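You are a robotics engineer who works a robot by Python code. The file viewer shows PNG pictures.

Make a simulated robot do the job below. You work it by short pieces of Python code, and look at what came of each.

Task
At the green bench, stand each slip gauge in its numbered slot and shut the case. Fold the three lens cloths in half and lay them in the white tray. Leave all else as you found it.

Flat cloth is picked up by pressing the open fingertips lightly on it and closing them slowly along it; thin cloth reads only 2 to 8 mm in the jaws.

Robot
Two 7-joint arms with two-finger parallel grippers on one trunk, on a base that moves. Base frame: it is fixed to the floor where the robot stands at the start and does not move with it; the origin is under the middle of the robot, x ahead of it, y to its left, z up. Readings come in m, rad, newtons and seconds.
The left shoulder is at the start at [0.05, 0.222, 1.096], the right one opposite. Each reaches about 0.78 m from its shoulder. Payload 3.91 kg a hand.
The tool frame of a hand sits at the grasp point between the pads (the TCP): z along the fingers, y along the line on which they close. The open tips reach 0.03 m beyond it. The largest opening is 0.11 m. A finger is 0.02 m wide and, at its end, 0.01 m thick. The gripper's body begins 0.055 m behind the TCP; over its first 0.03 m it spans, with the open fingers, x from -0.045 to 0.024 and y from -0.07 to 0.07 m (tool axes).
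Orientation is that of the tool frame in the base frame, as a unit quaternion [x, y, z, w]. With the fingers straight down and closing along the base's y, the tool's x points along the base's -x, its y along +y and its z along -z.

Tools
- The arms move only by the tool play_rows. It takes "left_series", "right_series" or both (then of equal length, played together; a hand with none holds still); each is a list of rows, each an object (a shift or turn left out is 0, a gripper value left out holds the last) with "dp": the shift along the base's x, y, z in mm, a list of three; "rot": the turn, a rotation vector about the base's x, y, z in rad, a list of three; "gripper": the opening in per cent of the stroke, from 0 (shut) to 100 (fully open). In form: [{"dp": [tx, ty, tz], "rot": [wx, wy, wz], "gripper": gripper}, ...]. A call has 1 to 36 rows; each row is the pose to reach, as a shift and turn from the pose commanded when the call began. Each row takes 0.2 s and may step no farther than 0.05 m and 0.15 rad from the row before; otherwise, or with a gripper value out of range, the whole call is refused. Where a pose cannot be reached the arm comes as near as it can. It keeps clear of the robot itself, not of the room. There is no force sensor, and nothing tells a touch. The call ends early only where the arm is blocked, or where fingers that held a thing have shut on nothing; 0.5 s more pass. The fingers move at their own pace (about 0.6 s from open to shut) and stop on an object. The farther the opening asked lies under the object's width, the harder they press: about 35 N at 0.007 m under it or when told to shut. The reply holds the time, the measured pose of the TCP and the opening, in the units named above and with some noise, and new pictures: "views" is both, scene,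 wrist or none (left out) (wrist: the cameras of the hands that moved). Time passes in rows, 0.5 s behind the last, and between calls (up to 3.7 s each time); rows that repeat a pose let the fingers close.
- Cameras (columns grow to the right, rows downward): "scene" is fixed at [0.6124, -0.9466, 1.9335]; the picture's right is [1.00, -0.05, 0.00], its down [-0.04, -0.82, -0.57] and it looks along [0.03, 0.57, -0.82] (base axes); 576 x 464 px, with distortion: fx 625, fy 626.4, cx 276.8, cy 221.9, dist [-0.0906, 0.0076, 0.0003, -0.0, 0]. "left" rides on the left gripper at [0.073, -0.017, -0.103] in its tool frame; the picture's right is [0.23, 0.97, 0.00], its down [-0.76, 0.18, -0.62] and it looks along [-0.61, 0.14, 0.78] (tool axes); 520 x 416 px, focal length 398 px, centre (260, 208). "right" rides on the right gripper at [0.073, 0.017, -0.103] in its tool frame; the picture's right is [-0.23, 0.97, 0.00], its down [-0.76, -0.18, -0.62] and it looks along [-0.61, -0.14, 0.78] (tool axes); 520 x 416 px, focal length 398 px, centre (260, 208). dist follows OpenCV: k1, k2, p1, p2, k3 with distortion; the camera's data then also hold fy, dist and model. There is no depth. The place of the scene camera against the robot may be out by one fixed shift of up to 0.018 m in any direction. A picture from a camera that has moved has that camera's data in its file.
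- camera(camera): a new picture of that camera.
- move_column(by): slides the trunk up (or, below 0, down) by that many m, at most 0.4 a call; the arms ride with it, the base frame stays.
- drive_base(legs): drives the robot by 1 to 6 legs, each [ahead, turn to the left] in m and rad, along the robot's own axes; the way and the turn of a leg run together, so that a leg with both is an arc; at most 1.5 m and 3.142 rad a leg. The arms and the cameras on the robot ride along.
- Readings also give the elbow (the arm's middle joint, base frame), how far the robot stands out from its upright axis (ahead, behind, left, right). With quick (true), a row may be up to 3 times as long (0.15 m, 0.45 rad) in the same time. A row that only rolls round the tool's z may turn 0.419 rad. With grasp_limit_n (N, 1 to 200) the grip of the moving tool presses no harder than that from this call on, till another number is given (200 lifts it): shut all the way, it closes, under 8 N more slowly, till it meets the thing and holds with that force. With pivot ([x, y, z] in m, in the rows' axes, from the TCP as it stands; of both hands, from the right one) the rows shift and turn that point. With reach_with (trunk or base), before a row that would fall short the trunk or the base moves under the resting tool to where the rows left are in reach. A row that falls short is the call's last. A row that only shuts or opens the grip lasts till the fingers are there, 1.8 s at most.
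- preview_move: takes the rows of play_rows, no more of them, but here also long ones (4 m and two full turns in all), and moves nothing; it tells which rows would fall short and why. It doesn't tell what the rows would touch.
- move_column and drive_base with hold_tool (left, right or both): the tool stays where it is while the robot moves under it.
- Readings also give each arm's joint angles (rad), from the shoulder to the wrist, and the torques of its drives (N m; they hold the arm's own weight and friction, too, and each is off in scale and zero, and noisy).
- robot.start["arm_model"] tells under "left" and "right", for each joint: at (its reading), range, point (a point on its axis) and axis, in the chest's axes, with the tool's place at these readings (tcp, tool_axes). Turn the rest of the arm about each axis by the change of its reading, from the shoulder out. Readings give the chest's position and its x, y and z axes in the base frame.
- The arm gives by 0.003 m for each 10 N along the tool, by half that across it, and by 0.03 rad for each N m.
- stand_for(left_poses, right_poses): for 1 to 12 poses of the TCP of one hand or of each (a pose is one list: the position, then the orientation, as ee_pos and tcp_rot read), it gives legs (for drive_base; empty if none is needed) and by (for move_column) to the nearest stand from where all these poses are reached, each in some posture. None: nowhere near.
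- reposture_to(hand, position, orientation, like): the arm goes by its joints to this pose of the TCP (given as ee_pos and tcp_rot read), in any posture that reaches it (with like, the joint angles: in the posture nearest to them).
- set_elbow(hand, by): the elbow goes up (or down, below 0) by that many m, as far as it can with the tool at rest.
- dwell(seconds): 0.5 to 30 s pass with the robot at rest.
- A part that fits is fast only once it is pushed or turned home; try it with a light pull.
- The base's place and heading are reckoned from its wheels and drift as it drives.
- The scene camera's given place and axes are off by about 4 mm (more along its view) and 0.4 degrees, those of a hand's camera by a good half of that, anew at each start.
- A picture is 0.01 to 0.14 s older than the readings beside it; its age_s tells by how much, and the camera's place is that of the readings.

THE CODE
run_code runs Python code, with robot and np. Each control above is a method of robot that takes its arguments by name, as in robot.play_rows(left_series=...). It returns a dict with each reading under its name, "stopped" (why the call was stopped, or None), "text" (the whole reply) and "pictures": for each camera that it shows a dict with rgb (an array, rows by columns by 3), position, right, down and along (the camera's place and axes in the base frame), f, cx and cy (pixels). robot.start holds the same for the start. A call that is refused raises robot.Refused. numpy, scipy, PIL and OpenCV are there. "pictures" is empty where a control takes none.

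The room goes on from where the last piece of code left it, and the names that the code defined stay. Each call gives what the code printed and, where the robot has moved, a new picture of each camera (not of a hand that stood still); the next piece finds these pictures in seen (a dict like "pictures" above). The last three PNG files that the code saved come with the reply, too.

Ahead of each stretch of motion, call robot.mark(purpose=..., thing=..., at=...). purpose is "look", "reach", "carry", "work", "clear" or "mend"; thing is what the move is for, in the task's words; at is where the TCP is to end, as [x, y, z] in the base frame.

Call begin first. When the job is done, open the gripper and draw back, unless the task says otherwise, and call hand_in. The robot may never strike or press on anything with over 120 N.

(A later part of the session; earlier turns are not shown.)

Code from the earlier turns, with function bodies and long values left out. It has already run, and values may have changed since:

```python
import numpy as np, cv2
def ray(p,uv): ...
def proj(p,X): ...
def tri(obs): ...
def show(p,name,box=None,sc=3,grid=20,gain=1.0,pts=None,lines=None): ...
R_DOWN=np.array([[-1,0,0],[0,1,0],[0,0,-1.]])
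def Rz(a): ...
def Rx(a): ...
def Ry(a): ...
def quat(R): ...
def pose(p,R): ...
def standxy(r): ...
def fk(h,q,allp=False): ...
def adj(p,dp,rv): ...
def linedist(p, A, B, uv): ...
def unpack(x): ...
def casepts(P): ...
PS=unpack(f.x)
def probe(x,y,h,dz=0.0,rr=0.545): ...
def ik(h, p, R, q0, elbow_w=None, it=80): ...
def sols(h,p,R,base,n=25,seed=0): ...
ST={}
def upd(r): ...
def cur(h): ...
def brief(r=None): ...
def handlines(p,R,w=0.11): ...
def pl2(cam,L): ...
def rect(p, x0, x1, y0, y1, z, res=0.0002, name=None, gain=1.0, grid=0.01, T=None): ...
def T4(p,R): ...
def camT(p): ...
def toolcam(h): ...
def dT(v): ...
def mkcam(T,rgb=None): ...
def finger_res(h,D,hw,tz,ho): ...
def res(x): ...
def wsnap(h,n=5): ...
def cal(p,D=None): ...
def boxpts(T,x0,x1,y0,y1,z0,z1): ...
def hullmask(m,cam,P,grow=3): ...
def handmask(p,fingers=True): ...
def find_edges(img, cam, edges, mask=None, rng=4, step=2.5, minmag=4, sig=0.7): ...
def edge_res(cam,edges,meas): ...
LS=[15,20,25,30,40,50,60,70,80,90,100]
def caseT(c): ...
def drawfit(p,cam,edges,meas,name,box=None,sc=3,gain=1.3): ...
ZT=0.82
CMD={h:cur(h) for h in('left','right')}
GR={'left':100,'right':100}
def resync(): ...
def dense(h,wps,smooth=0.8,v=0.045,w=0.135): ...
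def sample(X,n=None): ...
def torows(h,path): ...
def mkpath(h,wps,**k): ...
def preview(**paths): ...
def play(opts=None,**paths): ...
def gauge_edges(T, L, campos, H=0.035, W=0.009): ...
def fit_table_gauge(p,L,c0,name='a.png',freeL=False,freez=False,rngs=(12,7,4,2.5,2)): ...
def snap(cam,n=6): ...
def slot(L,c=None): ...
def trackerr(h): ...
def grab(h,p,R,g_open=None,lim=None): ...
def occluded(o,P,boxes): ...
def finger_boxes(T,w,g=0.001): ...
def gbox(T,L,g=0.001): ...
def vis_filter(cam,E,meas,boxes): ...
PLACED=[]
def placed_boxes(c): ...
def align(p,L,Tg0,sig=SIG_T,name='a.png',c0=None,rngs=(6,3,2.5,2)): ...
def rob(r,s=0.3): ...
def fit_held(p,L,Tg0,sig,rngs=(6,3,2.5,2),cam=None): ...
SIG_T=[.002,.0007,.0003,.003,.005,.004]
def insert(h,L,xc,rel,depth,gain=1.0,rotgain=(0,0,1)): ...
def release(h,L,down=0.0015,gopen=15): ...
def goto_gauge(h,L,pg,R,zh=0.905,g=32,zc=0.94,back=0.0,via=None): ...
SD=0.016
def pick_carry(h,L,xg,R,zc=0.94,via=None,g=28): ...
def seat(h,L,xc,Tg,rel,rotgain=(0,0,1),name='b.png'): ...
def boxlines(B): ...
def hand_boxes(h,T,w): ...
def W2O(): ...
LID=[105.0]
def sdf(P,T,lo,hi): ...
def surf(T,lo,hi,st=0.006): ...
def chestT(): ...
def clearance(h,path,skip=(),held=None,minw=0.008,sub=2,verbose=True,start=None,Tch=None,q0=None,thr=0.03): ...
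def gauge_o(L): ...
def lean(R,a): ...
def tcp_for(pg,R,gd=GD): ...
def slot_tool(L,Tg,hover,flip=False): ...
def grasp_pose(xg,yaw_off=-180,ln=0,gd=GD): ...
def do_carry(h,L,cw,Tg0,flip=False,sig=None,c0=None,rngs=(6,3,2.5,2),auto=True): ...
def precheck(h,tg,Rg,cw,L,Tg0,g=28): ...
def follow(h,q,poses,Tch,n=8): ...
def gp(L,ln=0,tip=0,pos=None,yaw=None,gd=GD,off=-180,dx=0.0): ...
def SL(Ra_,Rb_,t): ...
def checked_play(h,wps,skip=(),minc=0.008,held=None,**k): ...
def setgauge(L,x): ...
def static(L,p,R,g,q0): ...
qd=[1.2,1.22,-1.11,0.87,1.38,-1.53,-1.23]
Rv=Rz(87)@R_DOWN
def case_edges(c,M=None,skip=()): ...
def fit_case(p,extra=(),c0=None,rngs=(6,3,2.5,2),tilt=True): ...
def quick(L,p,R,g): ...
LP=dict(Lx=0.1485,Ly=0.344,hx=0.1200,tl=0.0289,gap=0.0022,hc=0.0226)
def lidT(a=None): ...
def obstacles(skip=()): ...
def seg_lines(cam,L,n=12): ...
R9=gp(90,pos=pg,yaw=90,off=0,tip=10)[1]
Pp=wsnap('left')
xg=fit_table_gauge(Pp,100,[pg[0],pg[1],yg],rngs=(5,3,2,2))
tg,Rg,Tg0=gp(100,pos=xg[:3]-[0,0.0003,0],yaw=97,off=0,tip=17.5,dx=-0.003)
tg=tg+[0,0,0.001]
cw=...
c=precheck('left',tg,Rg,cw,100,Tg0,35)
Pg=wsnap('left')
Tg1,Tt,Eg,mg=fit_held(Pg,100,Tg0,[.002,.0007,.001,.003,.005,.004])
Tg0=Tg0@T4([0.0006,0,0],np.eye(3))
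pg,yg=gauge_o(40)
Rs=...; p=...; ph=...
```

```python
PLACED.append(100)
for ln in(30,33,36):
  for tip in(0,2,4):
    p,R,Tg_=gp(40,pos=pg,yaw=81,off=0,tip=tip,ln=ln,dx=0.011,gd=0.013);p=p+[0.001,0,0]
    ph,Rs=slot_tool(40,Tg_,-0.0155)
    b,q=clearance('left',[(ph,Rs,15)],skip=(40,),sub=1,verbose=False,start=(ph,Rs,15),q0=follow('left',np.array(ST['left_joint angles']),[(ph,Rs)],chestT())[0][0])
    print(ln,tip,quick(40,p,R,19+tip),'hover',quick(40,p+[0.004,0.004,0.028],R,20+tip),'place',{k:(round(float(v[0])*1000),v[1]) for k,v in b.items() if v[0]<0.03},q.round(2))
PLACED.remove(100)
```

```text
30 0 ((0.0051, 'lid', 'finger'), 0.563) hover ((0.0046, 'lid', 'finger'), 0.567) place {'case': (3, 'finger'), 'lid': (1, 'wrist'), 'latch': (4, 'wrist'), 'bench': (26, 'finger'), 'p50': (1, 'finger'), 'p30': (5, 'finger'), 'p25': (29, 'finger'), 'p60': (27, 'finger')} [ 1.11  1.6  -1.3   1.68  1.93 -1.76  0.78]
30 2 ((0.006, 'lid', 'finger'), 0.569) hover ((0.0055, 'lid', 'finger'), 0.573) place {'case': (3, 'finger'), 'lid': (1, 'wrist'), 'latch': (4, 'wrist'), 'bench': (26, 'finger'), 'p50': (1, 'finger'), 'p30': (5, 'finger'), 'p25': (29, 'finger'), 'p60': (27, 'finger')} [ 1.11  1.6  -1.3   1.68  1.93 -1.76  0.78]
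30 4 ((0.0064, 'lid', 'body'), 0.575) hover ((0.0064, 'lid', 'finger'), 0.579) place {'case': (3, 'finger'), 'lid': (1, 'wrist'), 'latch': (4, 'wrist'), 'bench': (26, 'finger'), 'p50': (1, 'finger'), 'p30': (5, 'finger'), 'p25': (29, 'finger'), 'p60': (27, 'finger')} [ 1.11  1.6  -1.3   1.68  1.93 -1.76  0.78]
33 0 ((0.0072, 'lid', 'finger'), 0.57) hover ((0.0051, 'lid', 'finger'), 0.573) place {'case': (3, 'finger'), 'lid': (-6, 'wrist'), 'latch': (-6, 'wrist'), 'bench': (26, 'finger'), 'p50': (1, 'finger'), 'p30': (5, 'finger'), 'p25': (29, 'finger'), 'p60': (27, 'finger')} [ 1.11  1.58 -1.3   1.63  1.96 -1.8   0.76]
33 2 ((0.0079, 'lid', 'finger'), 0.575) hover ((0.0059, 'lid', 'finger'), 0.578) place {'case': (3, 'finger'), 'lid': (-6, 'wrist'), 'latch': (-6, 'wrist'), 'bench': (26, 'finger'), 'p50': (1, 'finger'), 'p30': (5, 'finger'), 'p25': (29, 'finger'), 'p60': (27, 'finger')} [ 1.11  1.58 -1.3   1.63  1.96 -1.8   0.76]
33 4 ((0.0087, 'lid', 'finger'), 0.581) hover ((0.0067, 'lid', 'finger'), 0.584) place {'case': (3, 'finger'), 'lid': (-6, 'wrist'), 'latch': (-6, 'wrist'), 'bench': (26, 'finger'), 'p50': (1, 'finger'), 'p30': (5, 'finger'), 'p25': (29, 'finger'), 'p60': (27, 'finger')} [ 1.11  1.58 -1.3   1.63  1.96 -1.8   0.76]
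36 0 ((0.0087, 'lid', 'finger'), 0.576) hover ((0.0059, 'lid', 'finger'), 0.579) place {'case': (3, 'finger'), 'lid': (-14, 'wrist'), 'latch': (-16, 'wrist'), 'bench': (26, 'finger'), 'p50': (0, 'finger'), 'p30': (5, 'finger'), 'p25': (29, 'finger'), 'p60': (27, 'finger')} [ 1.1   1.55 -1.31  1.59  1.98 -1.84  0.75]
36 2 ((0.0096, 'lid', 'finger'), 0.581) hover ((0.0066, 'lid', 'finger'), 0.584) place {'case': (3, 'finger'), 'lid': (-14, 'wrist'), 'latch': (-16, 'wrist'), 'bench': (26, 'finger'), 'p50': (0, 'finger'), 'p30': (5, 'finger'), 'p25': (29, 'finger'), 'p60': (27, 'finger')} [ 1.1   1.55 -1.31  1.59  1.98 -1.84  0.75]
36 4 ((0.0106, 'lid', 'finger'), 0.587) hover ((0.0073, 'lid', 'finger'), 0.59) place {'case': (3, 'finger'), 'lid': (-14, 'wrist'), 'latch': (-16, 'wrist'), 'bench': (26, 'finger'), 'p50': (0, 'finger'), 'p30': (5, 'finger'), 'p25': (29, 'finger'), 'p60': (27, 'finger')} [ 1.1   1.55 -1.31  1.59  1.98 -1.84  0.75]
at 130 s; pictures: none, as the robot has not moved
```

```python
CASE=np.array([0.6775,-0.1367,0.8426,-0.65])
pg,yg=gauge_o(40)
tg,Rg,Tg0=gp(40,pos=pg,yaw=83,tip=-4,ln=-33,dx=-0.012,gd=0.013);tg=tg+[0.0005,0,0]
Rh=gp(40,pos=pg,yaw=83,tip=-3,ln=-27)[1];hv=tg+[0.004,0.016,0.028]
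print(quick(40,tg,Rg,21),quick(40,hv,Rh,22))
p0,R0_=CMD['left'];Rm=gp(40,pos=pg,yaw=88,ln=-18)[1]
wps=[(np.r_[p0[:2],0.922],R0_,15,0.7),([0.705,-0.08,0.945],SL(R0_,Rm,0.35),22),([0.735,0.075,0.94],SL(R0_,Rm,0.8),22),([0.82,0.095,0.92],Rm,22),(hv+[-0.003,0.018,0.006],SL(Rm,Rh,0.6),22),(hv,Rh,22,0.6)]
PLACED.append(100);GR['left']=15
path=mkpath('left',wps);_=clearance('left',path+mkpath('left',[],smooth=0)[:0]+[((hv+tg)/2,SL(Rh,Rg,.5),21),(tg,Rg,21)],skip=(100,));print(len(path),preview(left=path+[((hv+tg)/2,SL(Rh,Rg,.5),21),(tg,Rg,21)]))
PLACED.remove(100);GR['left']=0
```

```text
((0.0075, 'lid', 'side'), 0.578) ((0.0037, 'lid', 'side'), 0.574)
Traceback (most recent call last):
  File "code58", line 10, in <module>
    path=mkpath('left',wps);_=clearance('left',path+mkpath('left',[],smooth=0)[:0]+[((hv+tg)/2,SL(Rh,Rg,.5),21),(tg,Rg,21)],skip=(100,));print(len(path),preview(left=path+[((hv+tg)/2,SL(Rh,Rg,.5),21),(tg,Rg,21)]))
                                                    ~~~~~~^^^^^^^^^^^^^^^^^^^^
  File "code16", line 35, in mkpath
    def mkpath(h,wps,**k): return sample(dense(h,wps,**k))
                                         ~~~~~^^^^^^^^^^^
  File "code16", line 19, in dense
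    q=Slerp(t,Rot.from_matrix(Rs))(ts).as_quat()
      ~~~~~^^^^^^^^^^^^^^^^^^^^^^^
ValueError: `rotations` must be a sequence of at least 2 rotations.
at 130 s; pictures: none, as the robot has not moved
```

```python
while 100 in PLACED: PLACED.remove(100)
tg,Rg,Tg0=gp(40,pos=pg,yaw=81,off=0,tip=2,ln=34,dx=0.012,gd=0.013);tg=tg+[0.001,0,0]
Rh=gp(40,pos=pg,yaw=81,off=0,tip=1,ln=29)[1];hv=tg+[0.005,0.016,0.028]
print(quick(40,tg,Rg,20),quick(40,hv,Rh,21))
Rm=gp(40,pos=pg,yaw=81,off=0,ln=24)[1]
wps=[(np.r_[p0[:2],0.922],R0_,15,0.7),([0.705,-0.08,0.945],SL(R0_,Rm,0.35),21),([0.73,0.075,0.945],SL(R0_,Rm,0.8),21),([0.82,0.095,0.93],Rm,21),(hv+[-0.003,0.018,0.012],SL(Rm,Rh,0.5),21),(hv,Rh,21,0.6)]
PLACED.append(100);GR['left']=15
path=mkpath('left',wps);ext=[((hv+tg)/2,SL(Rh,Rg,.5),21),(tg,Rg,20)]
_=clearance('left',path,skip=(100,));_=clearance('left',path+ext,skip=(100,));print(len(path),preview(left=path+ext))
PLACED.remove(100);GR['left']=0
```

```text
((0.0097, 'lid', 'finger'), 0.578) ((0.0107, 'lid', 'finger'), 0.576)
clear: {'case': (9, 'finger', 0), 'lid': (11, 'finger', 16), 'g40': (16, 'finger', 16), 'p80': (29, 'finger', 0), 'p90': (4, 'finger', 0)} ik err 0.0000 margin 0.29 q [ 1.25  1.47 -1.35  0.52  2.1  -1.71  1.19] elbow [0.626 0.049 1.084]
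clear: {'case': (9, 'finger', 0), 'lid': (10, 'finger', 18), 'bench': (18, 'finger', 18), 'g40': (4, 'finger', 17), 'p80': (29, 'finger', 0), 'p90': (4, 'finger', 0)} ik err 0.0000 margin 0.29 q [ 1.12  1.43 -1.38  0.49  2.3  -1.68  1.15] elbow [0.63  0.043 1.072]
17 every row is in reach
at 130 s; pictures: scene
```

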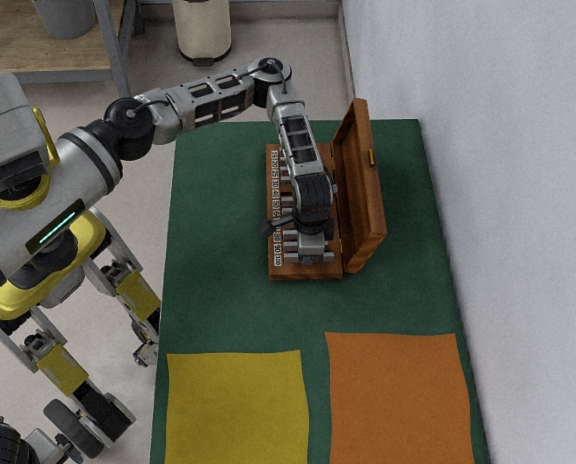

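```python
release('left',100,down=0.0003)
p0,R0_=CMD['left'];wps[0]=(np.r_[p0[:2],0.926],R0_,15,0.6)
robot.mark(purpose='reach',thing='slip gauge 40',at=tg.tolist())
checked_play('left',wps,skip=(100,),minc=0.004)
Pp=wsnap('left');pg,yg=gauge_o(40)
xg=fit_table_gauge(Pp,40,[pg[0],pg[1],yg],rngs=(8,5,3,2,2))
_=fit_table_gauge(Pp,40,[xg[0],xg[1],xg[3]],name=None,freeL=True,rngs=(3,2))
O={x[0]:x for x in obstacles()}
show(Pp,'b.png',(100,0,520,300),3,gain=1.6,lines=seg_lines(cal(Pp),boxlines([O['lid']]),30))
```

```text
left rows 2 at [ 0.7228 -0.2771  0.8765] err mm [ 0.6 -0.3 -0.5] rot mrad [ 0. -0. -2.] w 0.0164 q [1.215, 1.274, -1.257, 1.986, 1.466, -1.587, 1.395] elb [0.656, 0.004, 1.064]
clear: {'case': (8, 'finger', 0), 'lid': (11, 'finger', 17), 'g40': (16, 'finger', 17), 'p80': (28, 'finger', 0), 'p90': (4, 'finger', 0)} ik err 0.0000 margin 0.29 q [ 1.26  1.47 -1.35  0.52  2.1  -1.71  1.19] elbow [0.626 0.049 1.084]
left rows 18 at [0.8827 0.0463 0.8968] err mm [-0.3 -0.5 -0.3] rot mrad [3. 0. 0.] w 0.0224 q [1.264, 1.47, -1.367, 0.529, 2.103, -1.703, 1.194] elb [0.626, 0.049, 1.084]
gauge fit [ 0.8722  0.0103  0.855  79.4335 40.    ] shift mm [ 0.3  0.5 -0. ] med res 0.13 235
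gauge fit [ 0.8722  0.0102  0.855  79.4271 39.5807] shift mm [-0.  -0.1  0. ] med res 0.13 238
at 134 s; pictures: scene, left, a.png, b.png
```

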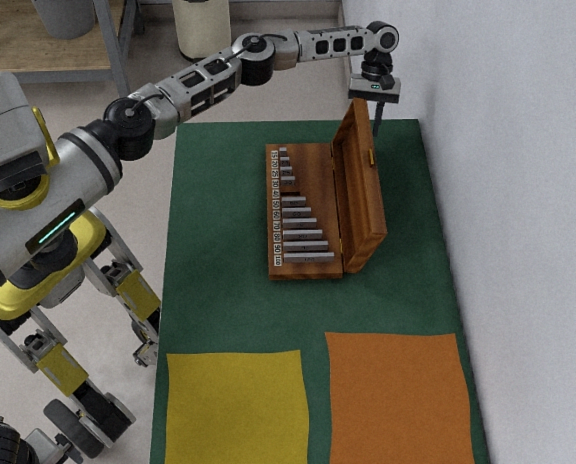

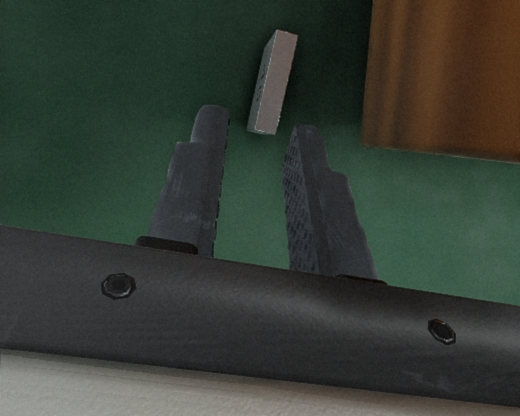

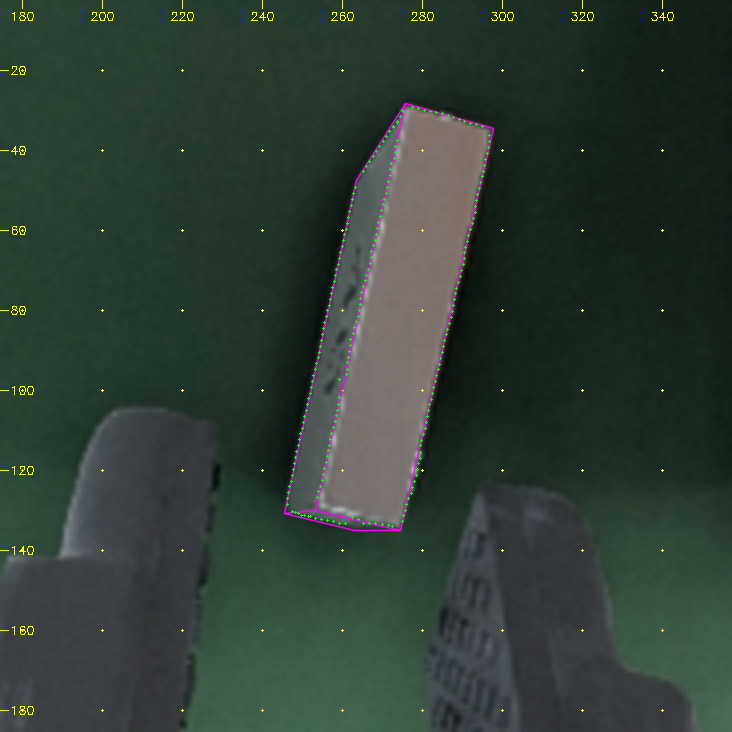

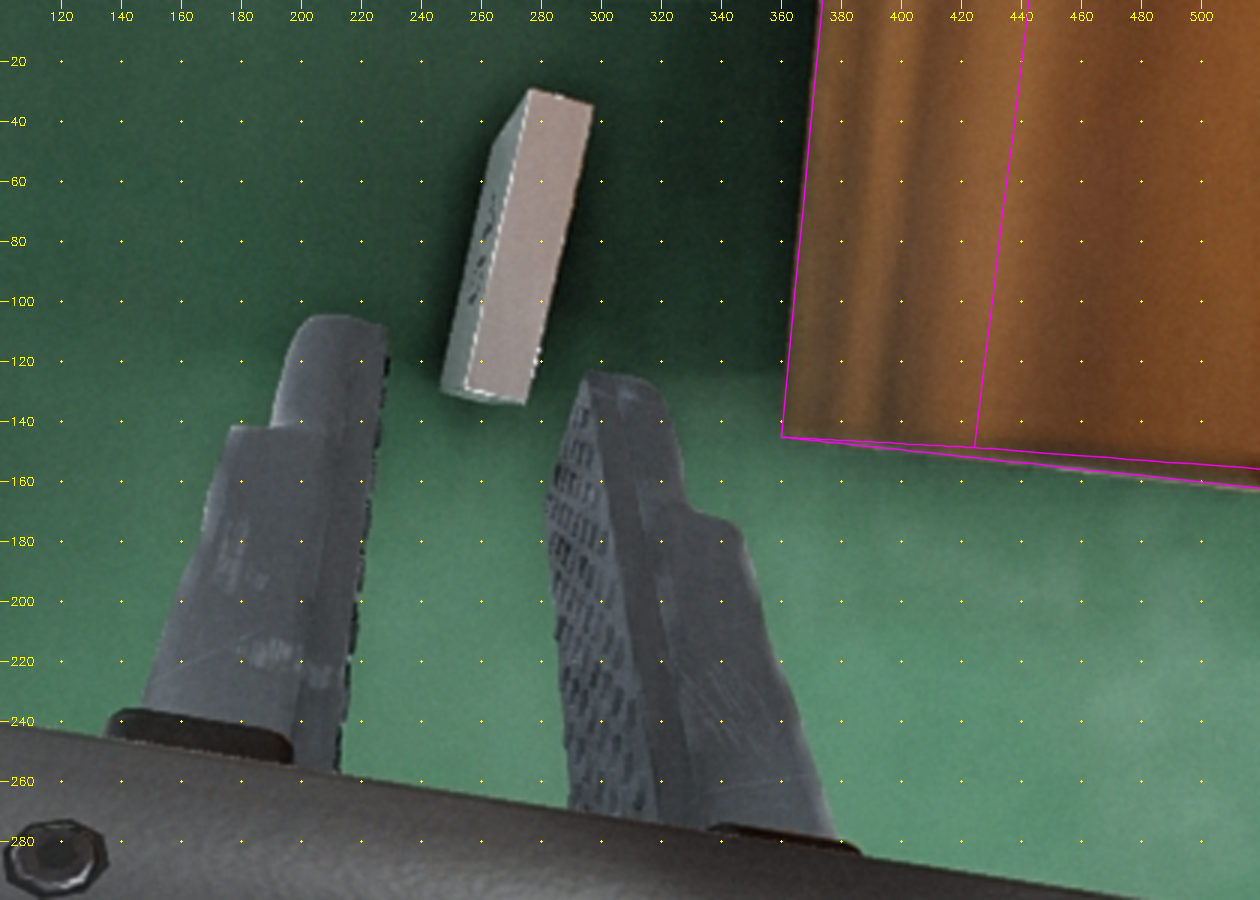

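```python
setgauge(40,xg)
tg,Rg,Tg0=gp(40,pos=xg[:3],yaw=80.5,off=0,tip=2,ln=34,dx=0.012,gd=0.014);tg=tg+[0.0007,0,0]
Tn=T4([0.765,0.080,ZT+.035+0.0002],Rz(50));Tt=Tn@np.linalg.inv(Tg0);pn,Rn=Tt[:3,3],Tt[:3,:3]
Rm=gp(40,pos=pg,yaw=80,off=0,ln=25)[1]
cw=[(tg+[0.003,0.014,0.02],SL(Rg,Rm,0.5),0,0.6),([0.868,0.085,0.895],Rm,0,0.7),([0.81,0.10,0.892],SL(Rm,Rn,0.55),0),(pn+[0,0,0.014],Rn,0),(pn,Rn,0,0.35)]
c=precheck('left',tg,Rg,cw,40,Tg0,20);assert c>0.005
mid=((CMD['left'][0]+tg)/2+[0.001,0,0],SL(CMD['left'][1],Rg,.5),21)
t=preview(left=[mid,(tg,Rg,20)]+mkpath('left',[(tg,Rg,0)]+cw));assert t.startswith('every row'),t
w=grab('left',tg,Rg,20); assert 0.005<w<0.0105
robot.mark(purpose='carry',thing='slip gauge 40',at=pn.tolist())
play(left=mkpath('left',cw))
Pg=wsnap('left');Tg1,Tt,Eg,mg=fit_held(Pg,40,Tg0,[.002,.0007,.001,.003,.01,.004])
drawfit(Pg,cal(Pg),Eg,mg,'a.png',(160,0,400,280),4,1.4);print((Tt@Tg1).round(4))
```

```text
clear: {'lid': (10, 'finger', 0), 'bench': (17, 'finger', 0)} ik err 0.0000 margin 0.31 q [ 1.13  1.42 -1.39  0.47  2.3  -1.69  1.13] elbow [0.632 0.04  1.071]
clear: {'case': (27, 'held', 8), 'lid': (14, 'body', 0), 'bench': (0, 'held', 8)} ik err 0.0000 margin 0.21 q [ 1.12  1.69 -1.59  0.79  2.29 -1.77  0.61] elbow [0.581 0.092 1.101]
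left rows 4 at [0.8782 0.0312 0.8682] err mm [-0.1  0.1 -0. ] rot mrad [ 3. -4. -2.] w 0.008 q [1.119, 1.424, -1.379, 0.471, 2.29, -1.684, 1.131] elb [0.632, 0.041, 1.071]
left rows 9 at [0.7784 0.0952 0.8683] err mm [-0.1 -0.8 -0.2] rot mrad [-3.  3.  0.] w 0.008 q [1.052, 1.688, -1.546, 0.792, 2.313, -1.763, 0.611] elb [0.582, 0.092, 1.103]
held fit mm [-1.63  0.39 -0.5 ] deg [-0.13  0.21  0.01] med 0.17 145
[[ 0.6411 -0.7675  0.0028  0.7643]
 [ 0.7675  0.6411  0.0063  0.0784]
 [-0.0066 -0.0019  1.      0.8545]
 [ 0.      0.      0.      1.    ]]
at 138 s; pictures: scene, left, a.png
```

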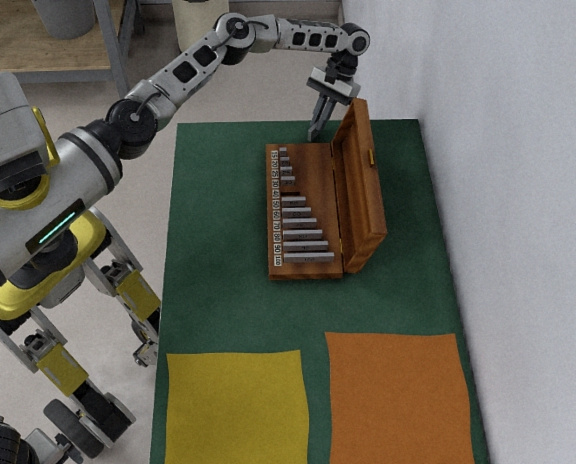

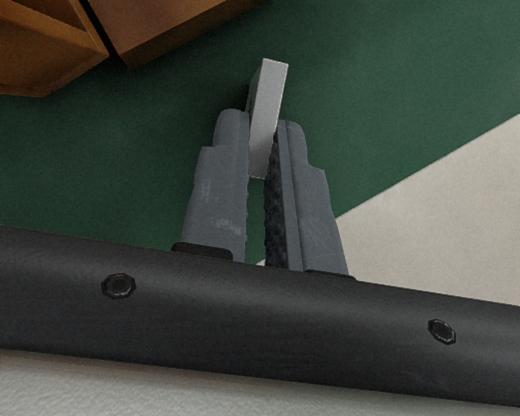

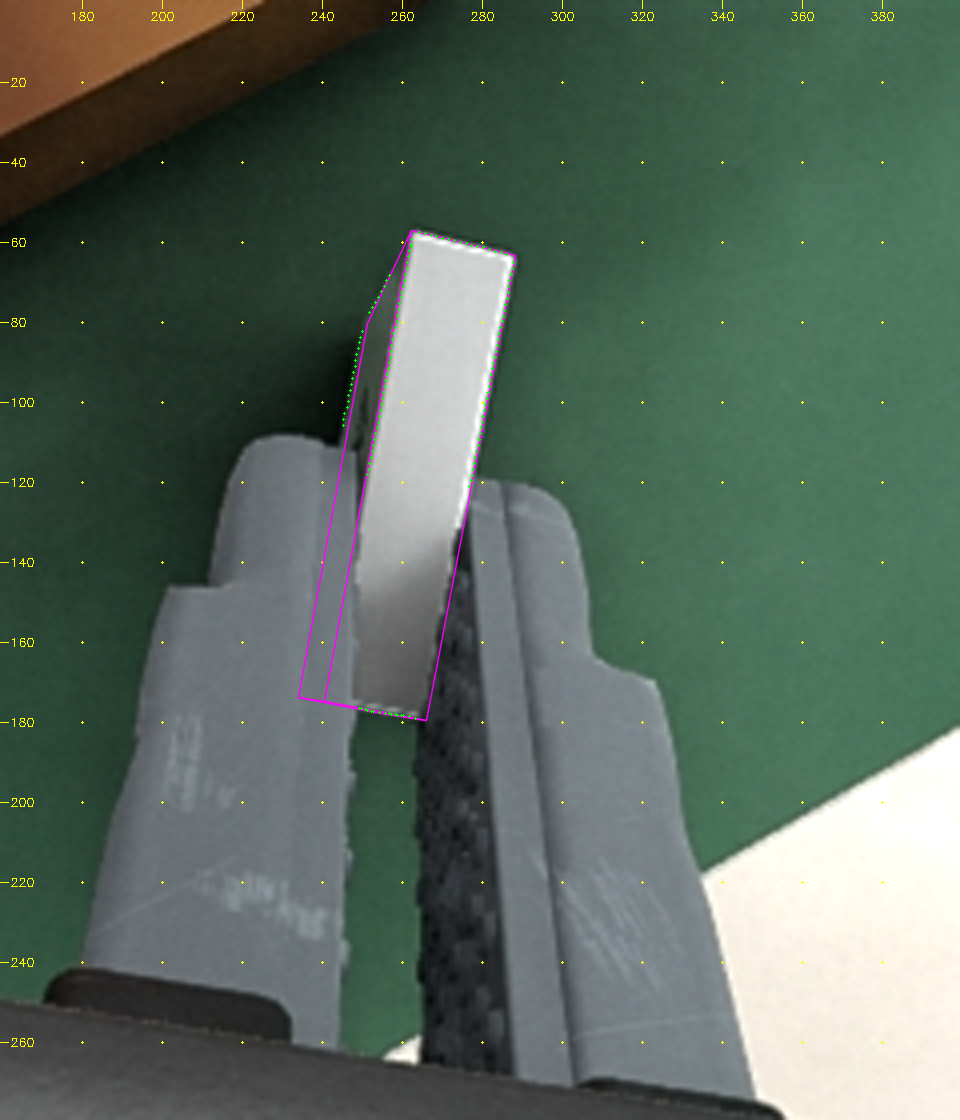

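```python
Tgw=Tt@Tg1;x40=[Tgw[0,3],Tgw[1,3],0,np.degrees(np.arctan2(Tgw[1,0],Tgw[0,0]))];setgauge(40,x40)
tg,Rg,Tg0=gp(40,off=0)
ph,Rs=slot_tool(40,Tg0,0.008)
cw=[(tg+[0,0,0.05],Rg,0,0.7),([0.715,0.0,0.94],SL(Rg,Rs,0.65),0),(ph+[0,0.005,0.037],Rs,0),(ph,Rs,0,0.6)]
p0,R0_=CMD['left'];GR['left']=19
path=[(p0,R0_,19)]+mkpath('left',[(tg,Rg,19)],smooth=0.5)+[(tg,Rg,0)];GR['left']=0
b,_=clearance('left',path,skip=(40,));assert min(v[0] for v in b.values())>0.005
c=precheck('left',tg,Rg,cw,40,Tg0,19);assert c>0.005
robot.mark(purpose='reach',thing='slip gauge 40',at=tg.tolist())
play(left=path);assert 0.005<ST['left_width']<0.0105
Pg=wsnap('left');Tg1,Tt,Eg,mg=fit_held(Pg,40,Tg0,SIG_T)
dx=(np.linalg.inv(Tg0)@Tg1)[0,3];Tg0=Tg0@T4([dx,0,0],np.eye(3));ph,Rs=slot_tool(40,Tg0,0.008)
cw[-2]=(ph+[0,0.005,0.037],Rs,0);cw[-1]=(ph,Rs,0,0.6)
o=do_carry('left',40,cw,Tg0,rngs=(4,3,2.5,2))
```

```text
clear: {'case': (23, 'finger', 6), 'lid': (16, 'body', 6), 'bench': (17, 'finger', 2)} ik err 0.0000 margin 0.25 q [ 0.98  2.06 -1.42  1.64  1.83 -1.18  1.14] elbow [0.5   0.129 1.165]
clear: {'case': (23, 'finger', 0), 'lid': (16, 'body', 0), 'bench': (17, 'finger', 0)} ik err 0.0000 margin 0.42 q [ 0.98  2.06 -1.42  1.64  1.83 -1.18  1.14] elbow [0.5   0.129 1.166]
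clear: {'case': (8, 'held', 10), 'lid': (17, 'body', 0), 'bench': (5, 'held', 0), 'p50': (13, 'finger', 10), 'p30': (13, 'finger', 10), 'p20': (27, 'held', 6), 'p25': (27, 'held', 7), 'p15': (27, 'held', 5)} ik err 0.0000 margin 0.32 q [ 0.94  1.94 -1.11  2.19  1.67 -1.34  1.  ] elbow [0.531 0.117 1.156]
left rows 8 at [0.7645 0.0786 0.87  ] err mm [0.2 0.2 0. ] rot mrad [ 1. -2. -1.] w 0.008 q [1.093, 2.051, -1.471, 1.637, 1.773, -1.23, 1.148] elb [0.496, 0.134, 1.152]
held fit mm [-0.78  0.17 -0.18] deg [-0.02 -0.22 -0.11] med 0.19 162
left rows 11 at [ 0.6991 -0.109   0.9003] err mm [-0.  -0.1 -0.3] rot mrad [-0. -2. -1.] w 0.008 q [1.047, 1.92, -1.189, 2.192, 1.644, -1.379, 0.997] elb [0.531, 0.12, 1.144]
case fit [ 0.6775 -0.1367  0.8427 -0.5778  0.0026  0.0001] shift [-0.  -0.   0.1] med 0.06 385
held fit mm [ 0.13  0.07 -0.03] deg [-0.06  0.05 -0.1 ] med 0.1 146
gauge bottom in slot frame mm [ 0.43 -0.03  7.56] rot deg [ 0.1  -0.03 -0.23]
left rows 4 at [ 0.699  -0.1093  0.8781] err mm [ 0.3 -0.4  0.3] rot mrad [-0. -2. -5.] w 0.008 q [1.014, 1.904, -1.241, 2.189, 1.597, -1.306, 1.011] elb [0.536, 0.118, 1.1429]
dtorque [-0.2  0.7 -0.8  0.2 -0.1  0.1 -0. ]
case fit [ 0.6774 -0.1369  0.8427 -0.6108  0.0027  0.0001] shift [-0.1 -0.1  0. ] med 0.07 451
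bottom (as held before) mm [  0.2  -0.4 -14.7]
at 144 s; pictures: scene, left, a.png, b.png
```

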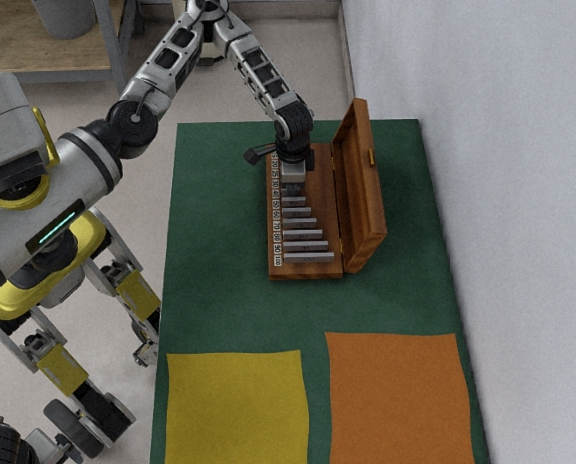

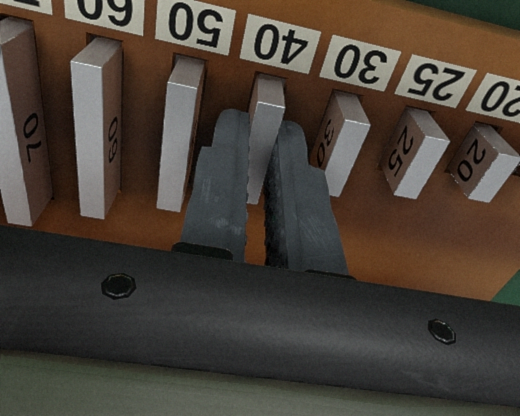

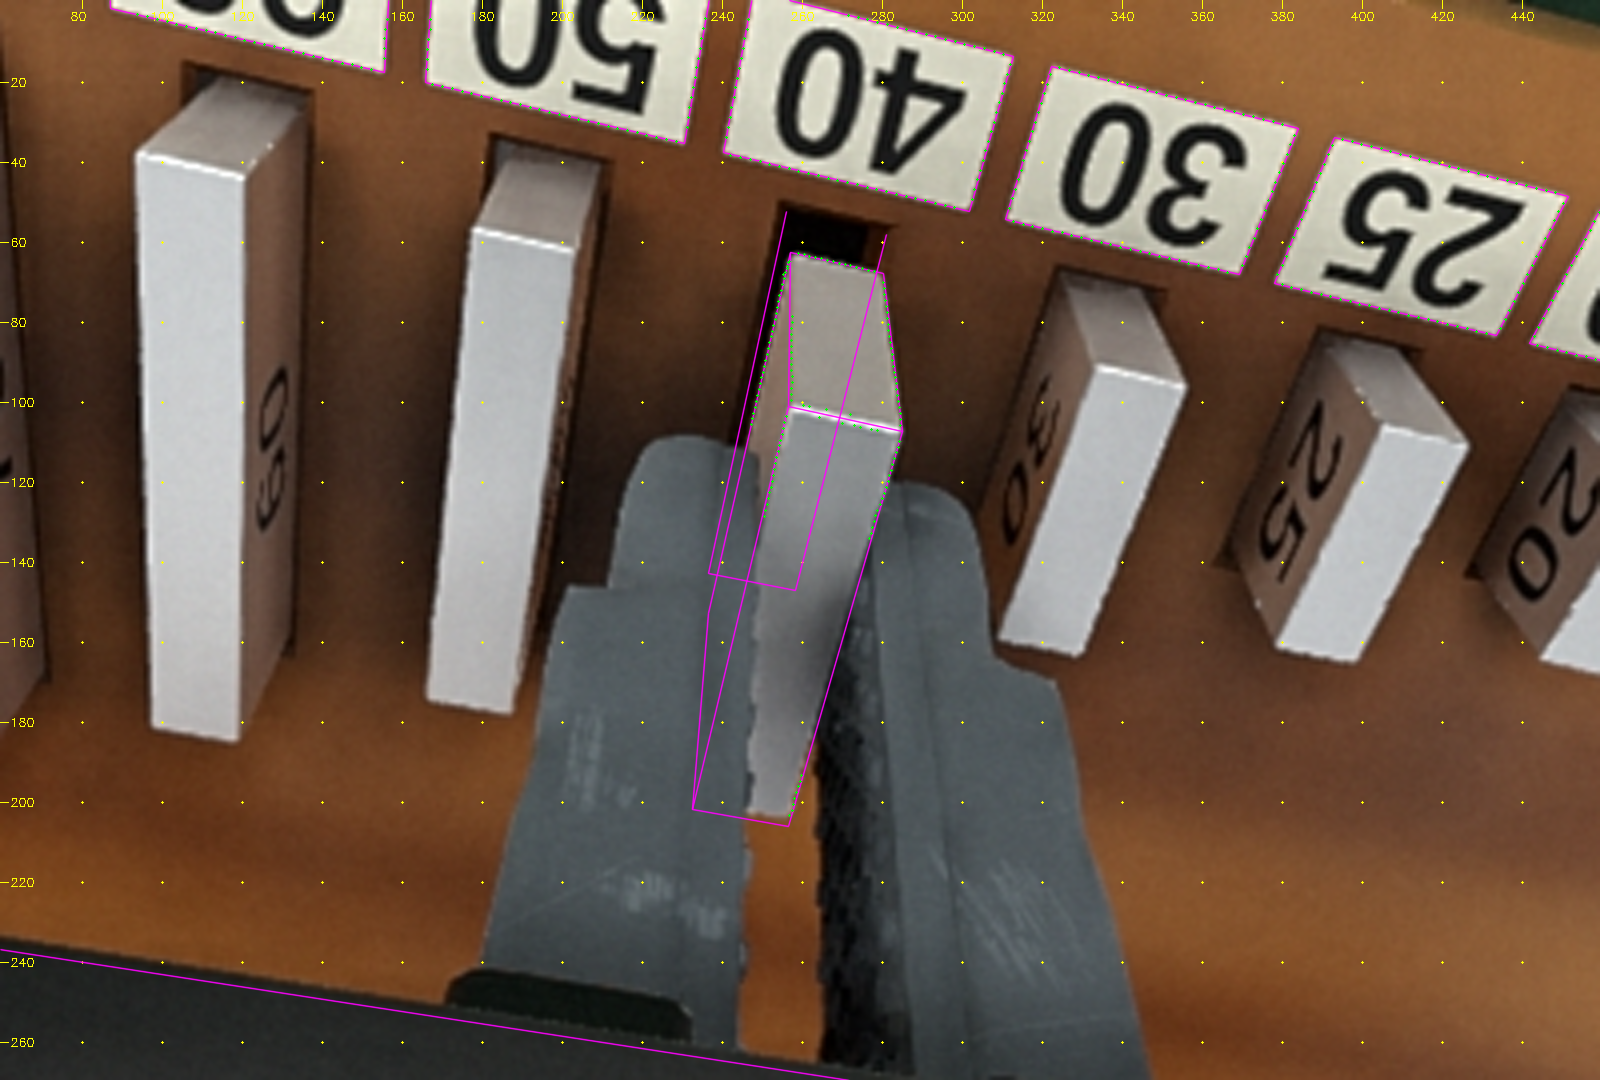

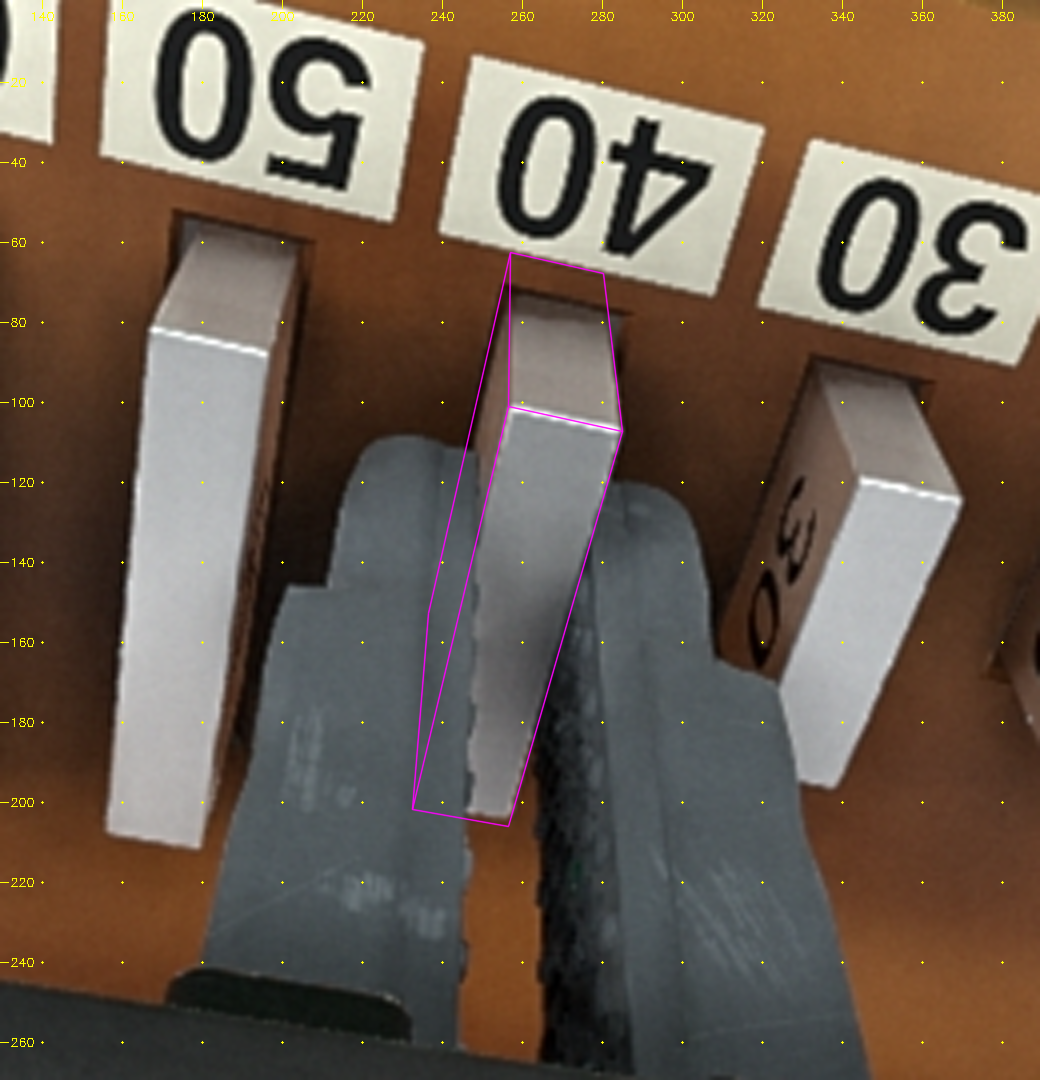

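```python
TAB=dict(r=0.163,t0=0.013,t1=0.019,y=0.0)
def lid_pts(phi):
    s_=np.linspace(0,1,150)[:,None];seg=lambda a,b:np.array(a)*(1-s_)+np.array(b)*s_
    r1=0.1507;Q=np.vstack([seg((.002,0),(r1,0)),seg((r1,0),(r1,.029)),seg((r1,.029),(.002,.029)),seg((r1,TAB['t0']),(TAB['r'],TAB['t0'])),seg((TAB['r'],TAB['t0']),(TAB['r'],TAB['t1'])),seg((TAB['r'],TAB['t1']),(r1,TAB['t1']))])
    f=np.radians(phi);M=np.array([[-np.cos(f),np.sin(f)],[np.sin(f),np.cos(f)]])
    return Q@M,np.array([(r1,0),(TAB['r'],TAB['t0'])])@M
def lid_pose(phi,gap=(0.001,0.004),lam=None):
    al=np.interp(phi,[0,20,45,75,105],[33,31,23,11,2]);lam=np.interp(phi,[0,30,105],[32,28,5]) if lam is None else lam
    a=np.array([np.sin(np.radians(al)),-np.cos(np.radians(al))]);n=np.array([-a[1],a[0]])
    P,ref=lid_pts(phi);k=np.interp(phi,[8,30],[1,0])
    at=(ref[0]@a+0.013)*(1-k)+(ref[1]@a+0.012)*k
    cor=0.01*np.sin(np.radians(lam));S=P[P@a<=at+cor]
    lo=(S@n).min()-gap[0];hi=(S@n).max()+gap[1]
    c=a*at+n*(lo+hi)/2
    R=Rz(CASE[3])@Ry(-al)@Rz(-90)@R_DOWN@Ry(lam)
    tip=(caseT(CASE)@[LP['hx']+c[0],TAB['y'],c[1],1])[:3]
    return tip-R[:,2]*0.03,R,(hi-lo)/0.0011
PLACED.append(40)
q=np.array(ST['left_joint angles'])
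for phi in(105,95,85,75,60,45,30,20,10,5,0):
    p,R,g=lid_pose(phi);r_=follow('left',q,[(p,R)],chestT())[0];q=r_[0];LID[0]=phi
    b,_=clearance('left',[(p,R,g)],sub=1,verbose=False,start=(p,R,g),q0=q)
    print(phi,p,R[:,2].round(2),round(g),'err %.3f mg %.2f'%r_[1:3],q.round(2),{k:(round(float(v[0])*1000),v[1]) for k,v in b.items() if v[0]<0.015})
LID[0]=105.0;PLACED.remove(40)
```

```text
105 [ 0.8492 -0.1413  1.0055] [ 0.04  0.09 -1.  ] 33 err 0.000 mg 0.00 [ 1.3   1.35 -0.91  1.5   1.38 -2.   -0.8 ] {'lid': (1, 'finger'), 'latch': (8, 'finger')}
95 [ 0.8236 -0.1426  1.0106] [ 0.09  0.14 -0.99] 33 err 0.000 mg 0.00 [ 1.36  1.42 -0.99  1.67  1.41 -2.   -0.69] {'lid': (1, 'finger'), 'latch': (10, 'finger')}
85 [ 0.7975 -0.1439  1.0112] [ 0.14  0.19 -0.97] 32 err 0.000 mg 0.00 [ 1.48  1.47 -1.14  1.83  1.42 -2.   -0.58] {'lid': (1, 'finger'), 'latch': (10, 'finger')}
75 [ 0.7716 -0.1451  1.0071] [ 0.19  0.24 -0.95] 32 err 0.000 mg 0.00 [ 1.78  1.51 -1.46  1.98  1.42 -2.   -0.46] {'lid': (1, 'finger'), 'latch': (8, 'finger')}
60 [ 0.7349 -0.147   0.9932] [ 0.28  0.32 -0.91] 35 err 0.000 mg 0.00 [ 2.65  1.53 -2.4   2.21  1.37 -2.   -0.26] {'lid': (1, 'finger'), 'latch': (5, 'finger')}
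45 [ 0.704  -0.1489  0.9706] [ 0.36  0.39 -0.84] 39 err 0.002 mg 0.00 [ 2.68  1.49 -2.56  2.38  1.29 -2.   -0.03] {'lid': (1, 'finger'), 'latch': (2, 'finger')}
30 [ 0.6819 -0.1508  0.9411] [ 0.42  0.46 -0.78] 46 err 0.000 mg 0.01 [ 2.49  1.4  -2.56  2.48  1.21 -1.97  0.22] {'lid': (1, 'finger'), 'latch': (0, 'finger')}
20 [ 0.6649 -0.1513  0.925 ] [ 0.45  0.48 -0.75] 45 err 0.010 mg 0.00 [ 2.36  1.29 -2.56  2.51  1.19 -1.93  0.39] {'lid': (1, 'finger'), 'latch': (-1, 'finger')}
10 [ 0.6527 -0.1517  0.9065] [ 0.46  0.5  -0.73] 45 err 0.014 mg 0.00 [ 2.24  1.2  -2.56  2.51  1.17 -1.89  0.53] {'lid': (2, 'finger'), 'latch': (-4, 'finger')}
5 [ 0.6503 -0.152   0.8949] [ 0.46  0.51 -0.72] 48 err 0.012 mg 0.00 [ 2.17  1.17 -2.56  2.51  1.14 -1.88  0.59] {'case': (11, 'finger'), 'lid': (2, 'finger'), 'latch': (-3, 'finger')}
0 [ 0.6517 -0.1523  0.8829] [ 0.47  0.52 -0.71] 55 err 0.007 mg 0.00 [ 2.11  1.16 -2.56  2.51  1.1  -1.88  0.63] {'case': (4, 'finger'), 'lid': (2, 'finger'), 'latch': (-3, 'finger'), 'bench': (15, 'finger'), 'p50': (13, 'finger')}
at 144 s; pictures: none, as the robot has not moved
```

```python
def lid_pose(phi,gap=(0.001,0.004),lam=0.0,aend=33):
    al=np.interp(phi,[0,20,45,75,105],[aend,aend-2,23,12,4])
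    a=np.array([np.sin(np.radians(al)),-np.cos(np.radians(al))]);n=np.array([-a[1],a[0]])
    P,ref=lid_pts(phi);k=np.interp(phi,[8,30],[1,0])
    cor=0.01*abs(np.sin(np.radians(lam)))
    at=(ref[0]@a+0.014)*(1-k)+(ref[1]@a+0.014)*k-cor*0.5
    S=P[P@a<=at+cor]
    lo=(S@n).min()-gap[0];hi=(S@n).max()+gap[1]
    c=a*at+n*(lo+hi)/2
    R=Rz(CASE[3])@Ry(-al)@Rz(-90)@R_DOWN@Ry(lam)
    tip=(caseT(CASE)@[LP['hx']+c[0],TAB['y'],c[1],1])[:3]
    return tip-R[:,2]*0.03,R,(hi-lo)/0.0011
for lam,back,dh in((-30,0,0),(-15,0,0),(0,0.08,0),(-10,0.08,0),(-10,0,25)):
    Tch=chestT()@T4([-back,0,0],Rz(dh));q=np.array(ST['left_joint angles']);print('--',lam,back,dh)
    p,R,g=lid_pose(105,lam=lam);r_=follow('left',q,[([0.72,-0.12,1.0],SL(CMD['left'][1],R,.5)),(p+[0,0,0.04],R)],Tch);q=r_[-1][0];print('hover mg %.2f'%r_[-1][2])
    for phi in(105,85,60,45,30,15,0):
        p,R,g=lid_pose(phi,lam=lam);r_=follow('left',q,[(p,R)],Tch)[0];q=r_[0]
        print(phi,round(g),'err %.3f mg %.2f'%r_[1:3],q.round(2),r_[3].round(2))
```

```text
-- -30 0 0
hover mg 0.40
105 34 err 0.000 mg 0.42 [ 1.28  1.68 -1.08  1.47  2.01 -1.46 -1.07] [0.58 0.09 1.11]
85 32 err 0.000 mg 0.57 [ 1.29  1.89 -1.13  1.78  2.04 -1.3  -1.02] [0.53 0.12 1.12]
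60 35 err 0.000 mg 0.37 [ 1.34  2.16 -1.25  2.14  1.99 -1.06 -1.01] [0.46 0.15 1.13]
45 39 err 0.000 mg 0.20 [ 1.37  2.3  -1.37  2.32  1.89 -0.89 -1.02] [0.42 0.15 1.14]
30 45 err 0.000 mg 0.07 [ 1.38  2.4  -1.53  2.44  1.74 -0.72 -1.04] [0.38 0.15 1.14]
15 44 err 0.005 mg 0.00 [ 1.38  2.48 -1.7   2.51  1.6  -0.57 -1.08] [0.36 0.15 1.14]
0 54 err 0.005 mg 0.00 [ 1.39  2.46 -1.89  2.51  1.38 -0.44 -1.02] [0.36 0.15 1.13]
-- -15 0 0
hover mg 0.18
105 34 err 0.000 mg 0.20 [ 1.18  1.57 -0.87  1.52  1.72 -1.66 -0.9 ] [0.61 0.07 1.1 ]
85 32 err 0.000 mg 0.37 [ 1.17  1.79 -0.92  1.83  1.79 -1.5  -0.8 ] [0.56 0.11 1.13]
60 35 err 0.000 mg 0.30 [ 1.21  2.05 -1.05  2.21  1.75 -1.24 -0.69] [0.49 0.14 1.15]
45 39 err 0.000 mg 0.10 [ 1.24  2.19 -1.17  2.41  1.61 -1.07 -0.62] [0.45 0.15 1.15]
30 44 err 0.011 mg 0.00 [ 1.22  2.27 -1.32  2.51  1.42 -0.89 -0.57] [0.43 0.15 1.16]
15 43 err 0.038 mg 0.00 [ 1.06  2.32 -1.42  2.51  1.28 -0.64 -0.55] [0.43 0.14 1.19]
0 52 err 0.041 mg 0.00 [ 1.07  2.26 -1.64  2.51  0.9  -0.54 -0.33] [0.44 0.14 1.18]
-- 0 0.08 0
hover mg 0.00
105 34 err 0.000 mg 0.03 [ 1.47  1.14 -1.04  1.17  1.3  -1.9  -0.91] [0.62 0.02 1.09]
85 32 err 0.000 mg 0.11 [ 1.4   1.31 -1.01  1.56  1.38 -1.86 -0.69] [0.59 0.06 1.09]
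60 34 err 0.000 mg 0.17 [ 1.32  1.52 -1.03  1.99  1.39 -1.71 -0.45] [0.56 0.11 1.1 ]
45 38 err 0.000 mg 0.31 [ 1.27  1.63 -1.08  2.21  1.31 -1.59 -0.31] [0.53 0.13 1.1 ]
30 43 err 0.000 mg 0.15 [ 1.2   1.69 -1.16  2.36  1.16 -1.49 -0.17] [0.52 0.14 1.11]
15 42 err 0.000 mg 0.02 [ 1.14  1.72 -1.24  2.49  0.98 -1.43 -0.02] [0.52 0.15 1.11]
0 51 err 0.002 mg 0.01 [ 1.04  1.7  -1.32  2.5   0.8  -1.37  0.09] [0.52 0.14 1.11]
-- -10 0.08 0
hover mg 0.06
105 34 err 0.000 mg 0.08 [ 1.34  1.19 -0.85  1.18  1.39 -1.84 -0.94] [0.61 0.04 1.08]
85 32 err 0.000 mg 0.18 [ 1.22  1.4  -0.83  1.57  1.5  -1.73 -0.75] [0.58 0.09 1.09]
60 34 err 0.000 mg 0.31 [ 1.12  1.66 -0.88  2.    1.53 -1.47 -0.55] [0.53 0.14 1.11]
45 38 err 0.000 mg 0.30 [ 1.09  1.8  -0.97  2.21  1.44 -1.29 -0.42] [0.5  0.16 1.13]
30 44 err 0.000 mg 0.14 [ 1.05  1.87 -1.08  2.37  1.24 -1.14 -0.27] [0.48 0.17 1.14]
15 43 err 0.000 mg 0.01 [ 1.01  1.91 -1.19  2.5   1.01 -1.07 -0.09] [0.47 0.17 1.15]
0 52 err 0.003 mg 0.01 [ 0.92  1.88 -1.29  2.51  0.78 -1.    0.05] [0.48 0.16 1.14]
-- -10 0 25
hover mg 0.10
105 34 err 0.000 mg 0.13 [ 1.49  0.7  -1.03  1.08  1.38 -1.81 -0.97] [0.6  0.03 1.09]
85 32 err 0.000 mg 0.20 [ 1.41  0.88 -0.98  1.5   1.42 -1.78 -0.77] [0.58 0.08 1.07]
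60 34 err 0.000 mg 0.24 [ 1.28  1.08 -0.94  1.94  1.4  -1.66 -0.57] [0.54 0.13 1.06]
45 38 err 0.000 mg 0.36 [ 1.19  1.2  -0.95  2.16  1.31 -1.54 -0.46] [0.51 0.15 1.06]
30 44 err 0.000 mg 0.20 [ 1.09  1.28 -0.99  2.32  1.16 -1.42 -0.36] [0.49 0.17 1.06]
15 43 err 0.000 mg 0.07 [ 1.    1.35 -1.04  2.45  0.98 -1.34 -0.25] [0.47 0.18 1.06]
0 52 err 0.000 mg 0.05 [ 0.9   1.36 -1.12  2.47  0.8  -1.26 -0.19] [0.47 0.18 1.05]
at 144 s; pictures: none, as the robot has not moved
```

```python
release('left',40,down=0.0007)
p0,R0_=CMD['left']
play(left=mkpath('left',[(np.r_[p0[:2],0.925],R0_,15,0.6),(np.r_[p0[0],p0[1]-0.01,0.955],R0_,22)],smooth=0.5))
robot.mark(purpose='reach',thing='lid of the case',at=lid_pose(105,lam=-15)[0].tolist())
r=upd(robot.drive_base(legs=[[-0.10,0]],hold_tool='left'));brief();resync()
Pt=wsnap('left');xc,(cam,Ec),mc=fit_case(Pt,rngs=(14,10,6,3,2.5,2))
Ep=[e for L in LS for e in gauge_edges(slot(L,xc[:4])@T4([0,0,.035-SD],np.eye(3)),L,cam['position']) if e[3]>0 and min(e[0][2],e[1][2])>0.85]
drawfit(Pt,cam,Ec+Ep,mc,'a.png',(0,0,520,300),3)
Sn=adj(snap('scene',8),PS['dp'],PS['rv']);show(Sn,'b.png',(250,130,400,290),7,10,gain=1.4)
```

```text
left rows 2 at [ 0.6989 -0.1093  0.877 ] err mm [ 0.2 -0.4 -0.1] rot mrad [-0. -2. -3.] w 0.0161 q [1.012, 1.902, -1.243, 2.189, 1.595, -1.302, 1.011] elb [0.537, 0.117, 1.143]
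left rows 4 at [ 0.6983 -0.1188  0.9548] err mm [-0.4  0.1 -0.2] rot mrad [-0. -4. -5.] w 0.0241 q [1.124, 1.895, -1.035, 2.185, 1.745, -1.58, 1.026] elb [0.535, 0.119, 1.138]
t 149.1 stopped None base [0.1378, -0.2152, -0.708] chest [0.14, -0.2139, 1.0953]
  left [ 0.6999 -0.1197  0.9553] eul [-0.57 -0.23 -0.  ] w 0.0241 q [1.11, 1.485, -0.916, 1.859, 1.588, -1.768, 1.061] elb [0.547, 0.119, 1.088]
  right [ 0.2316 -0.6699  0.9982] eul [-40.6   -0.19   0.18] w 0.1099 q [-0.391, 2.25, 0.436, 2.059, -1.023, 1.255, -2.461] elb [-0.046, -0.646, 1.267]
case fit [ 0.6774 -0.136   0.8426 -0.5726  0.0027  0.0001] shift [-0.1  0.7 -0. ] med 0.05 273
at 149 s; pictures: scene, right, left, a.png, b.png
```

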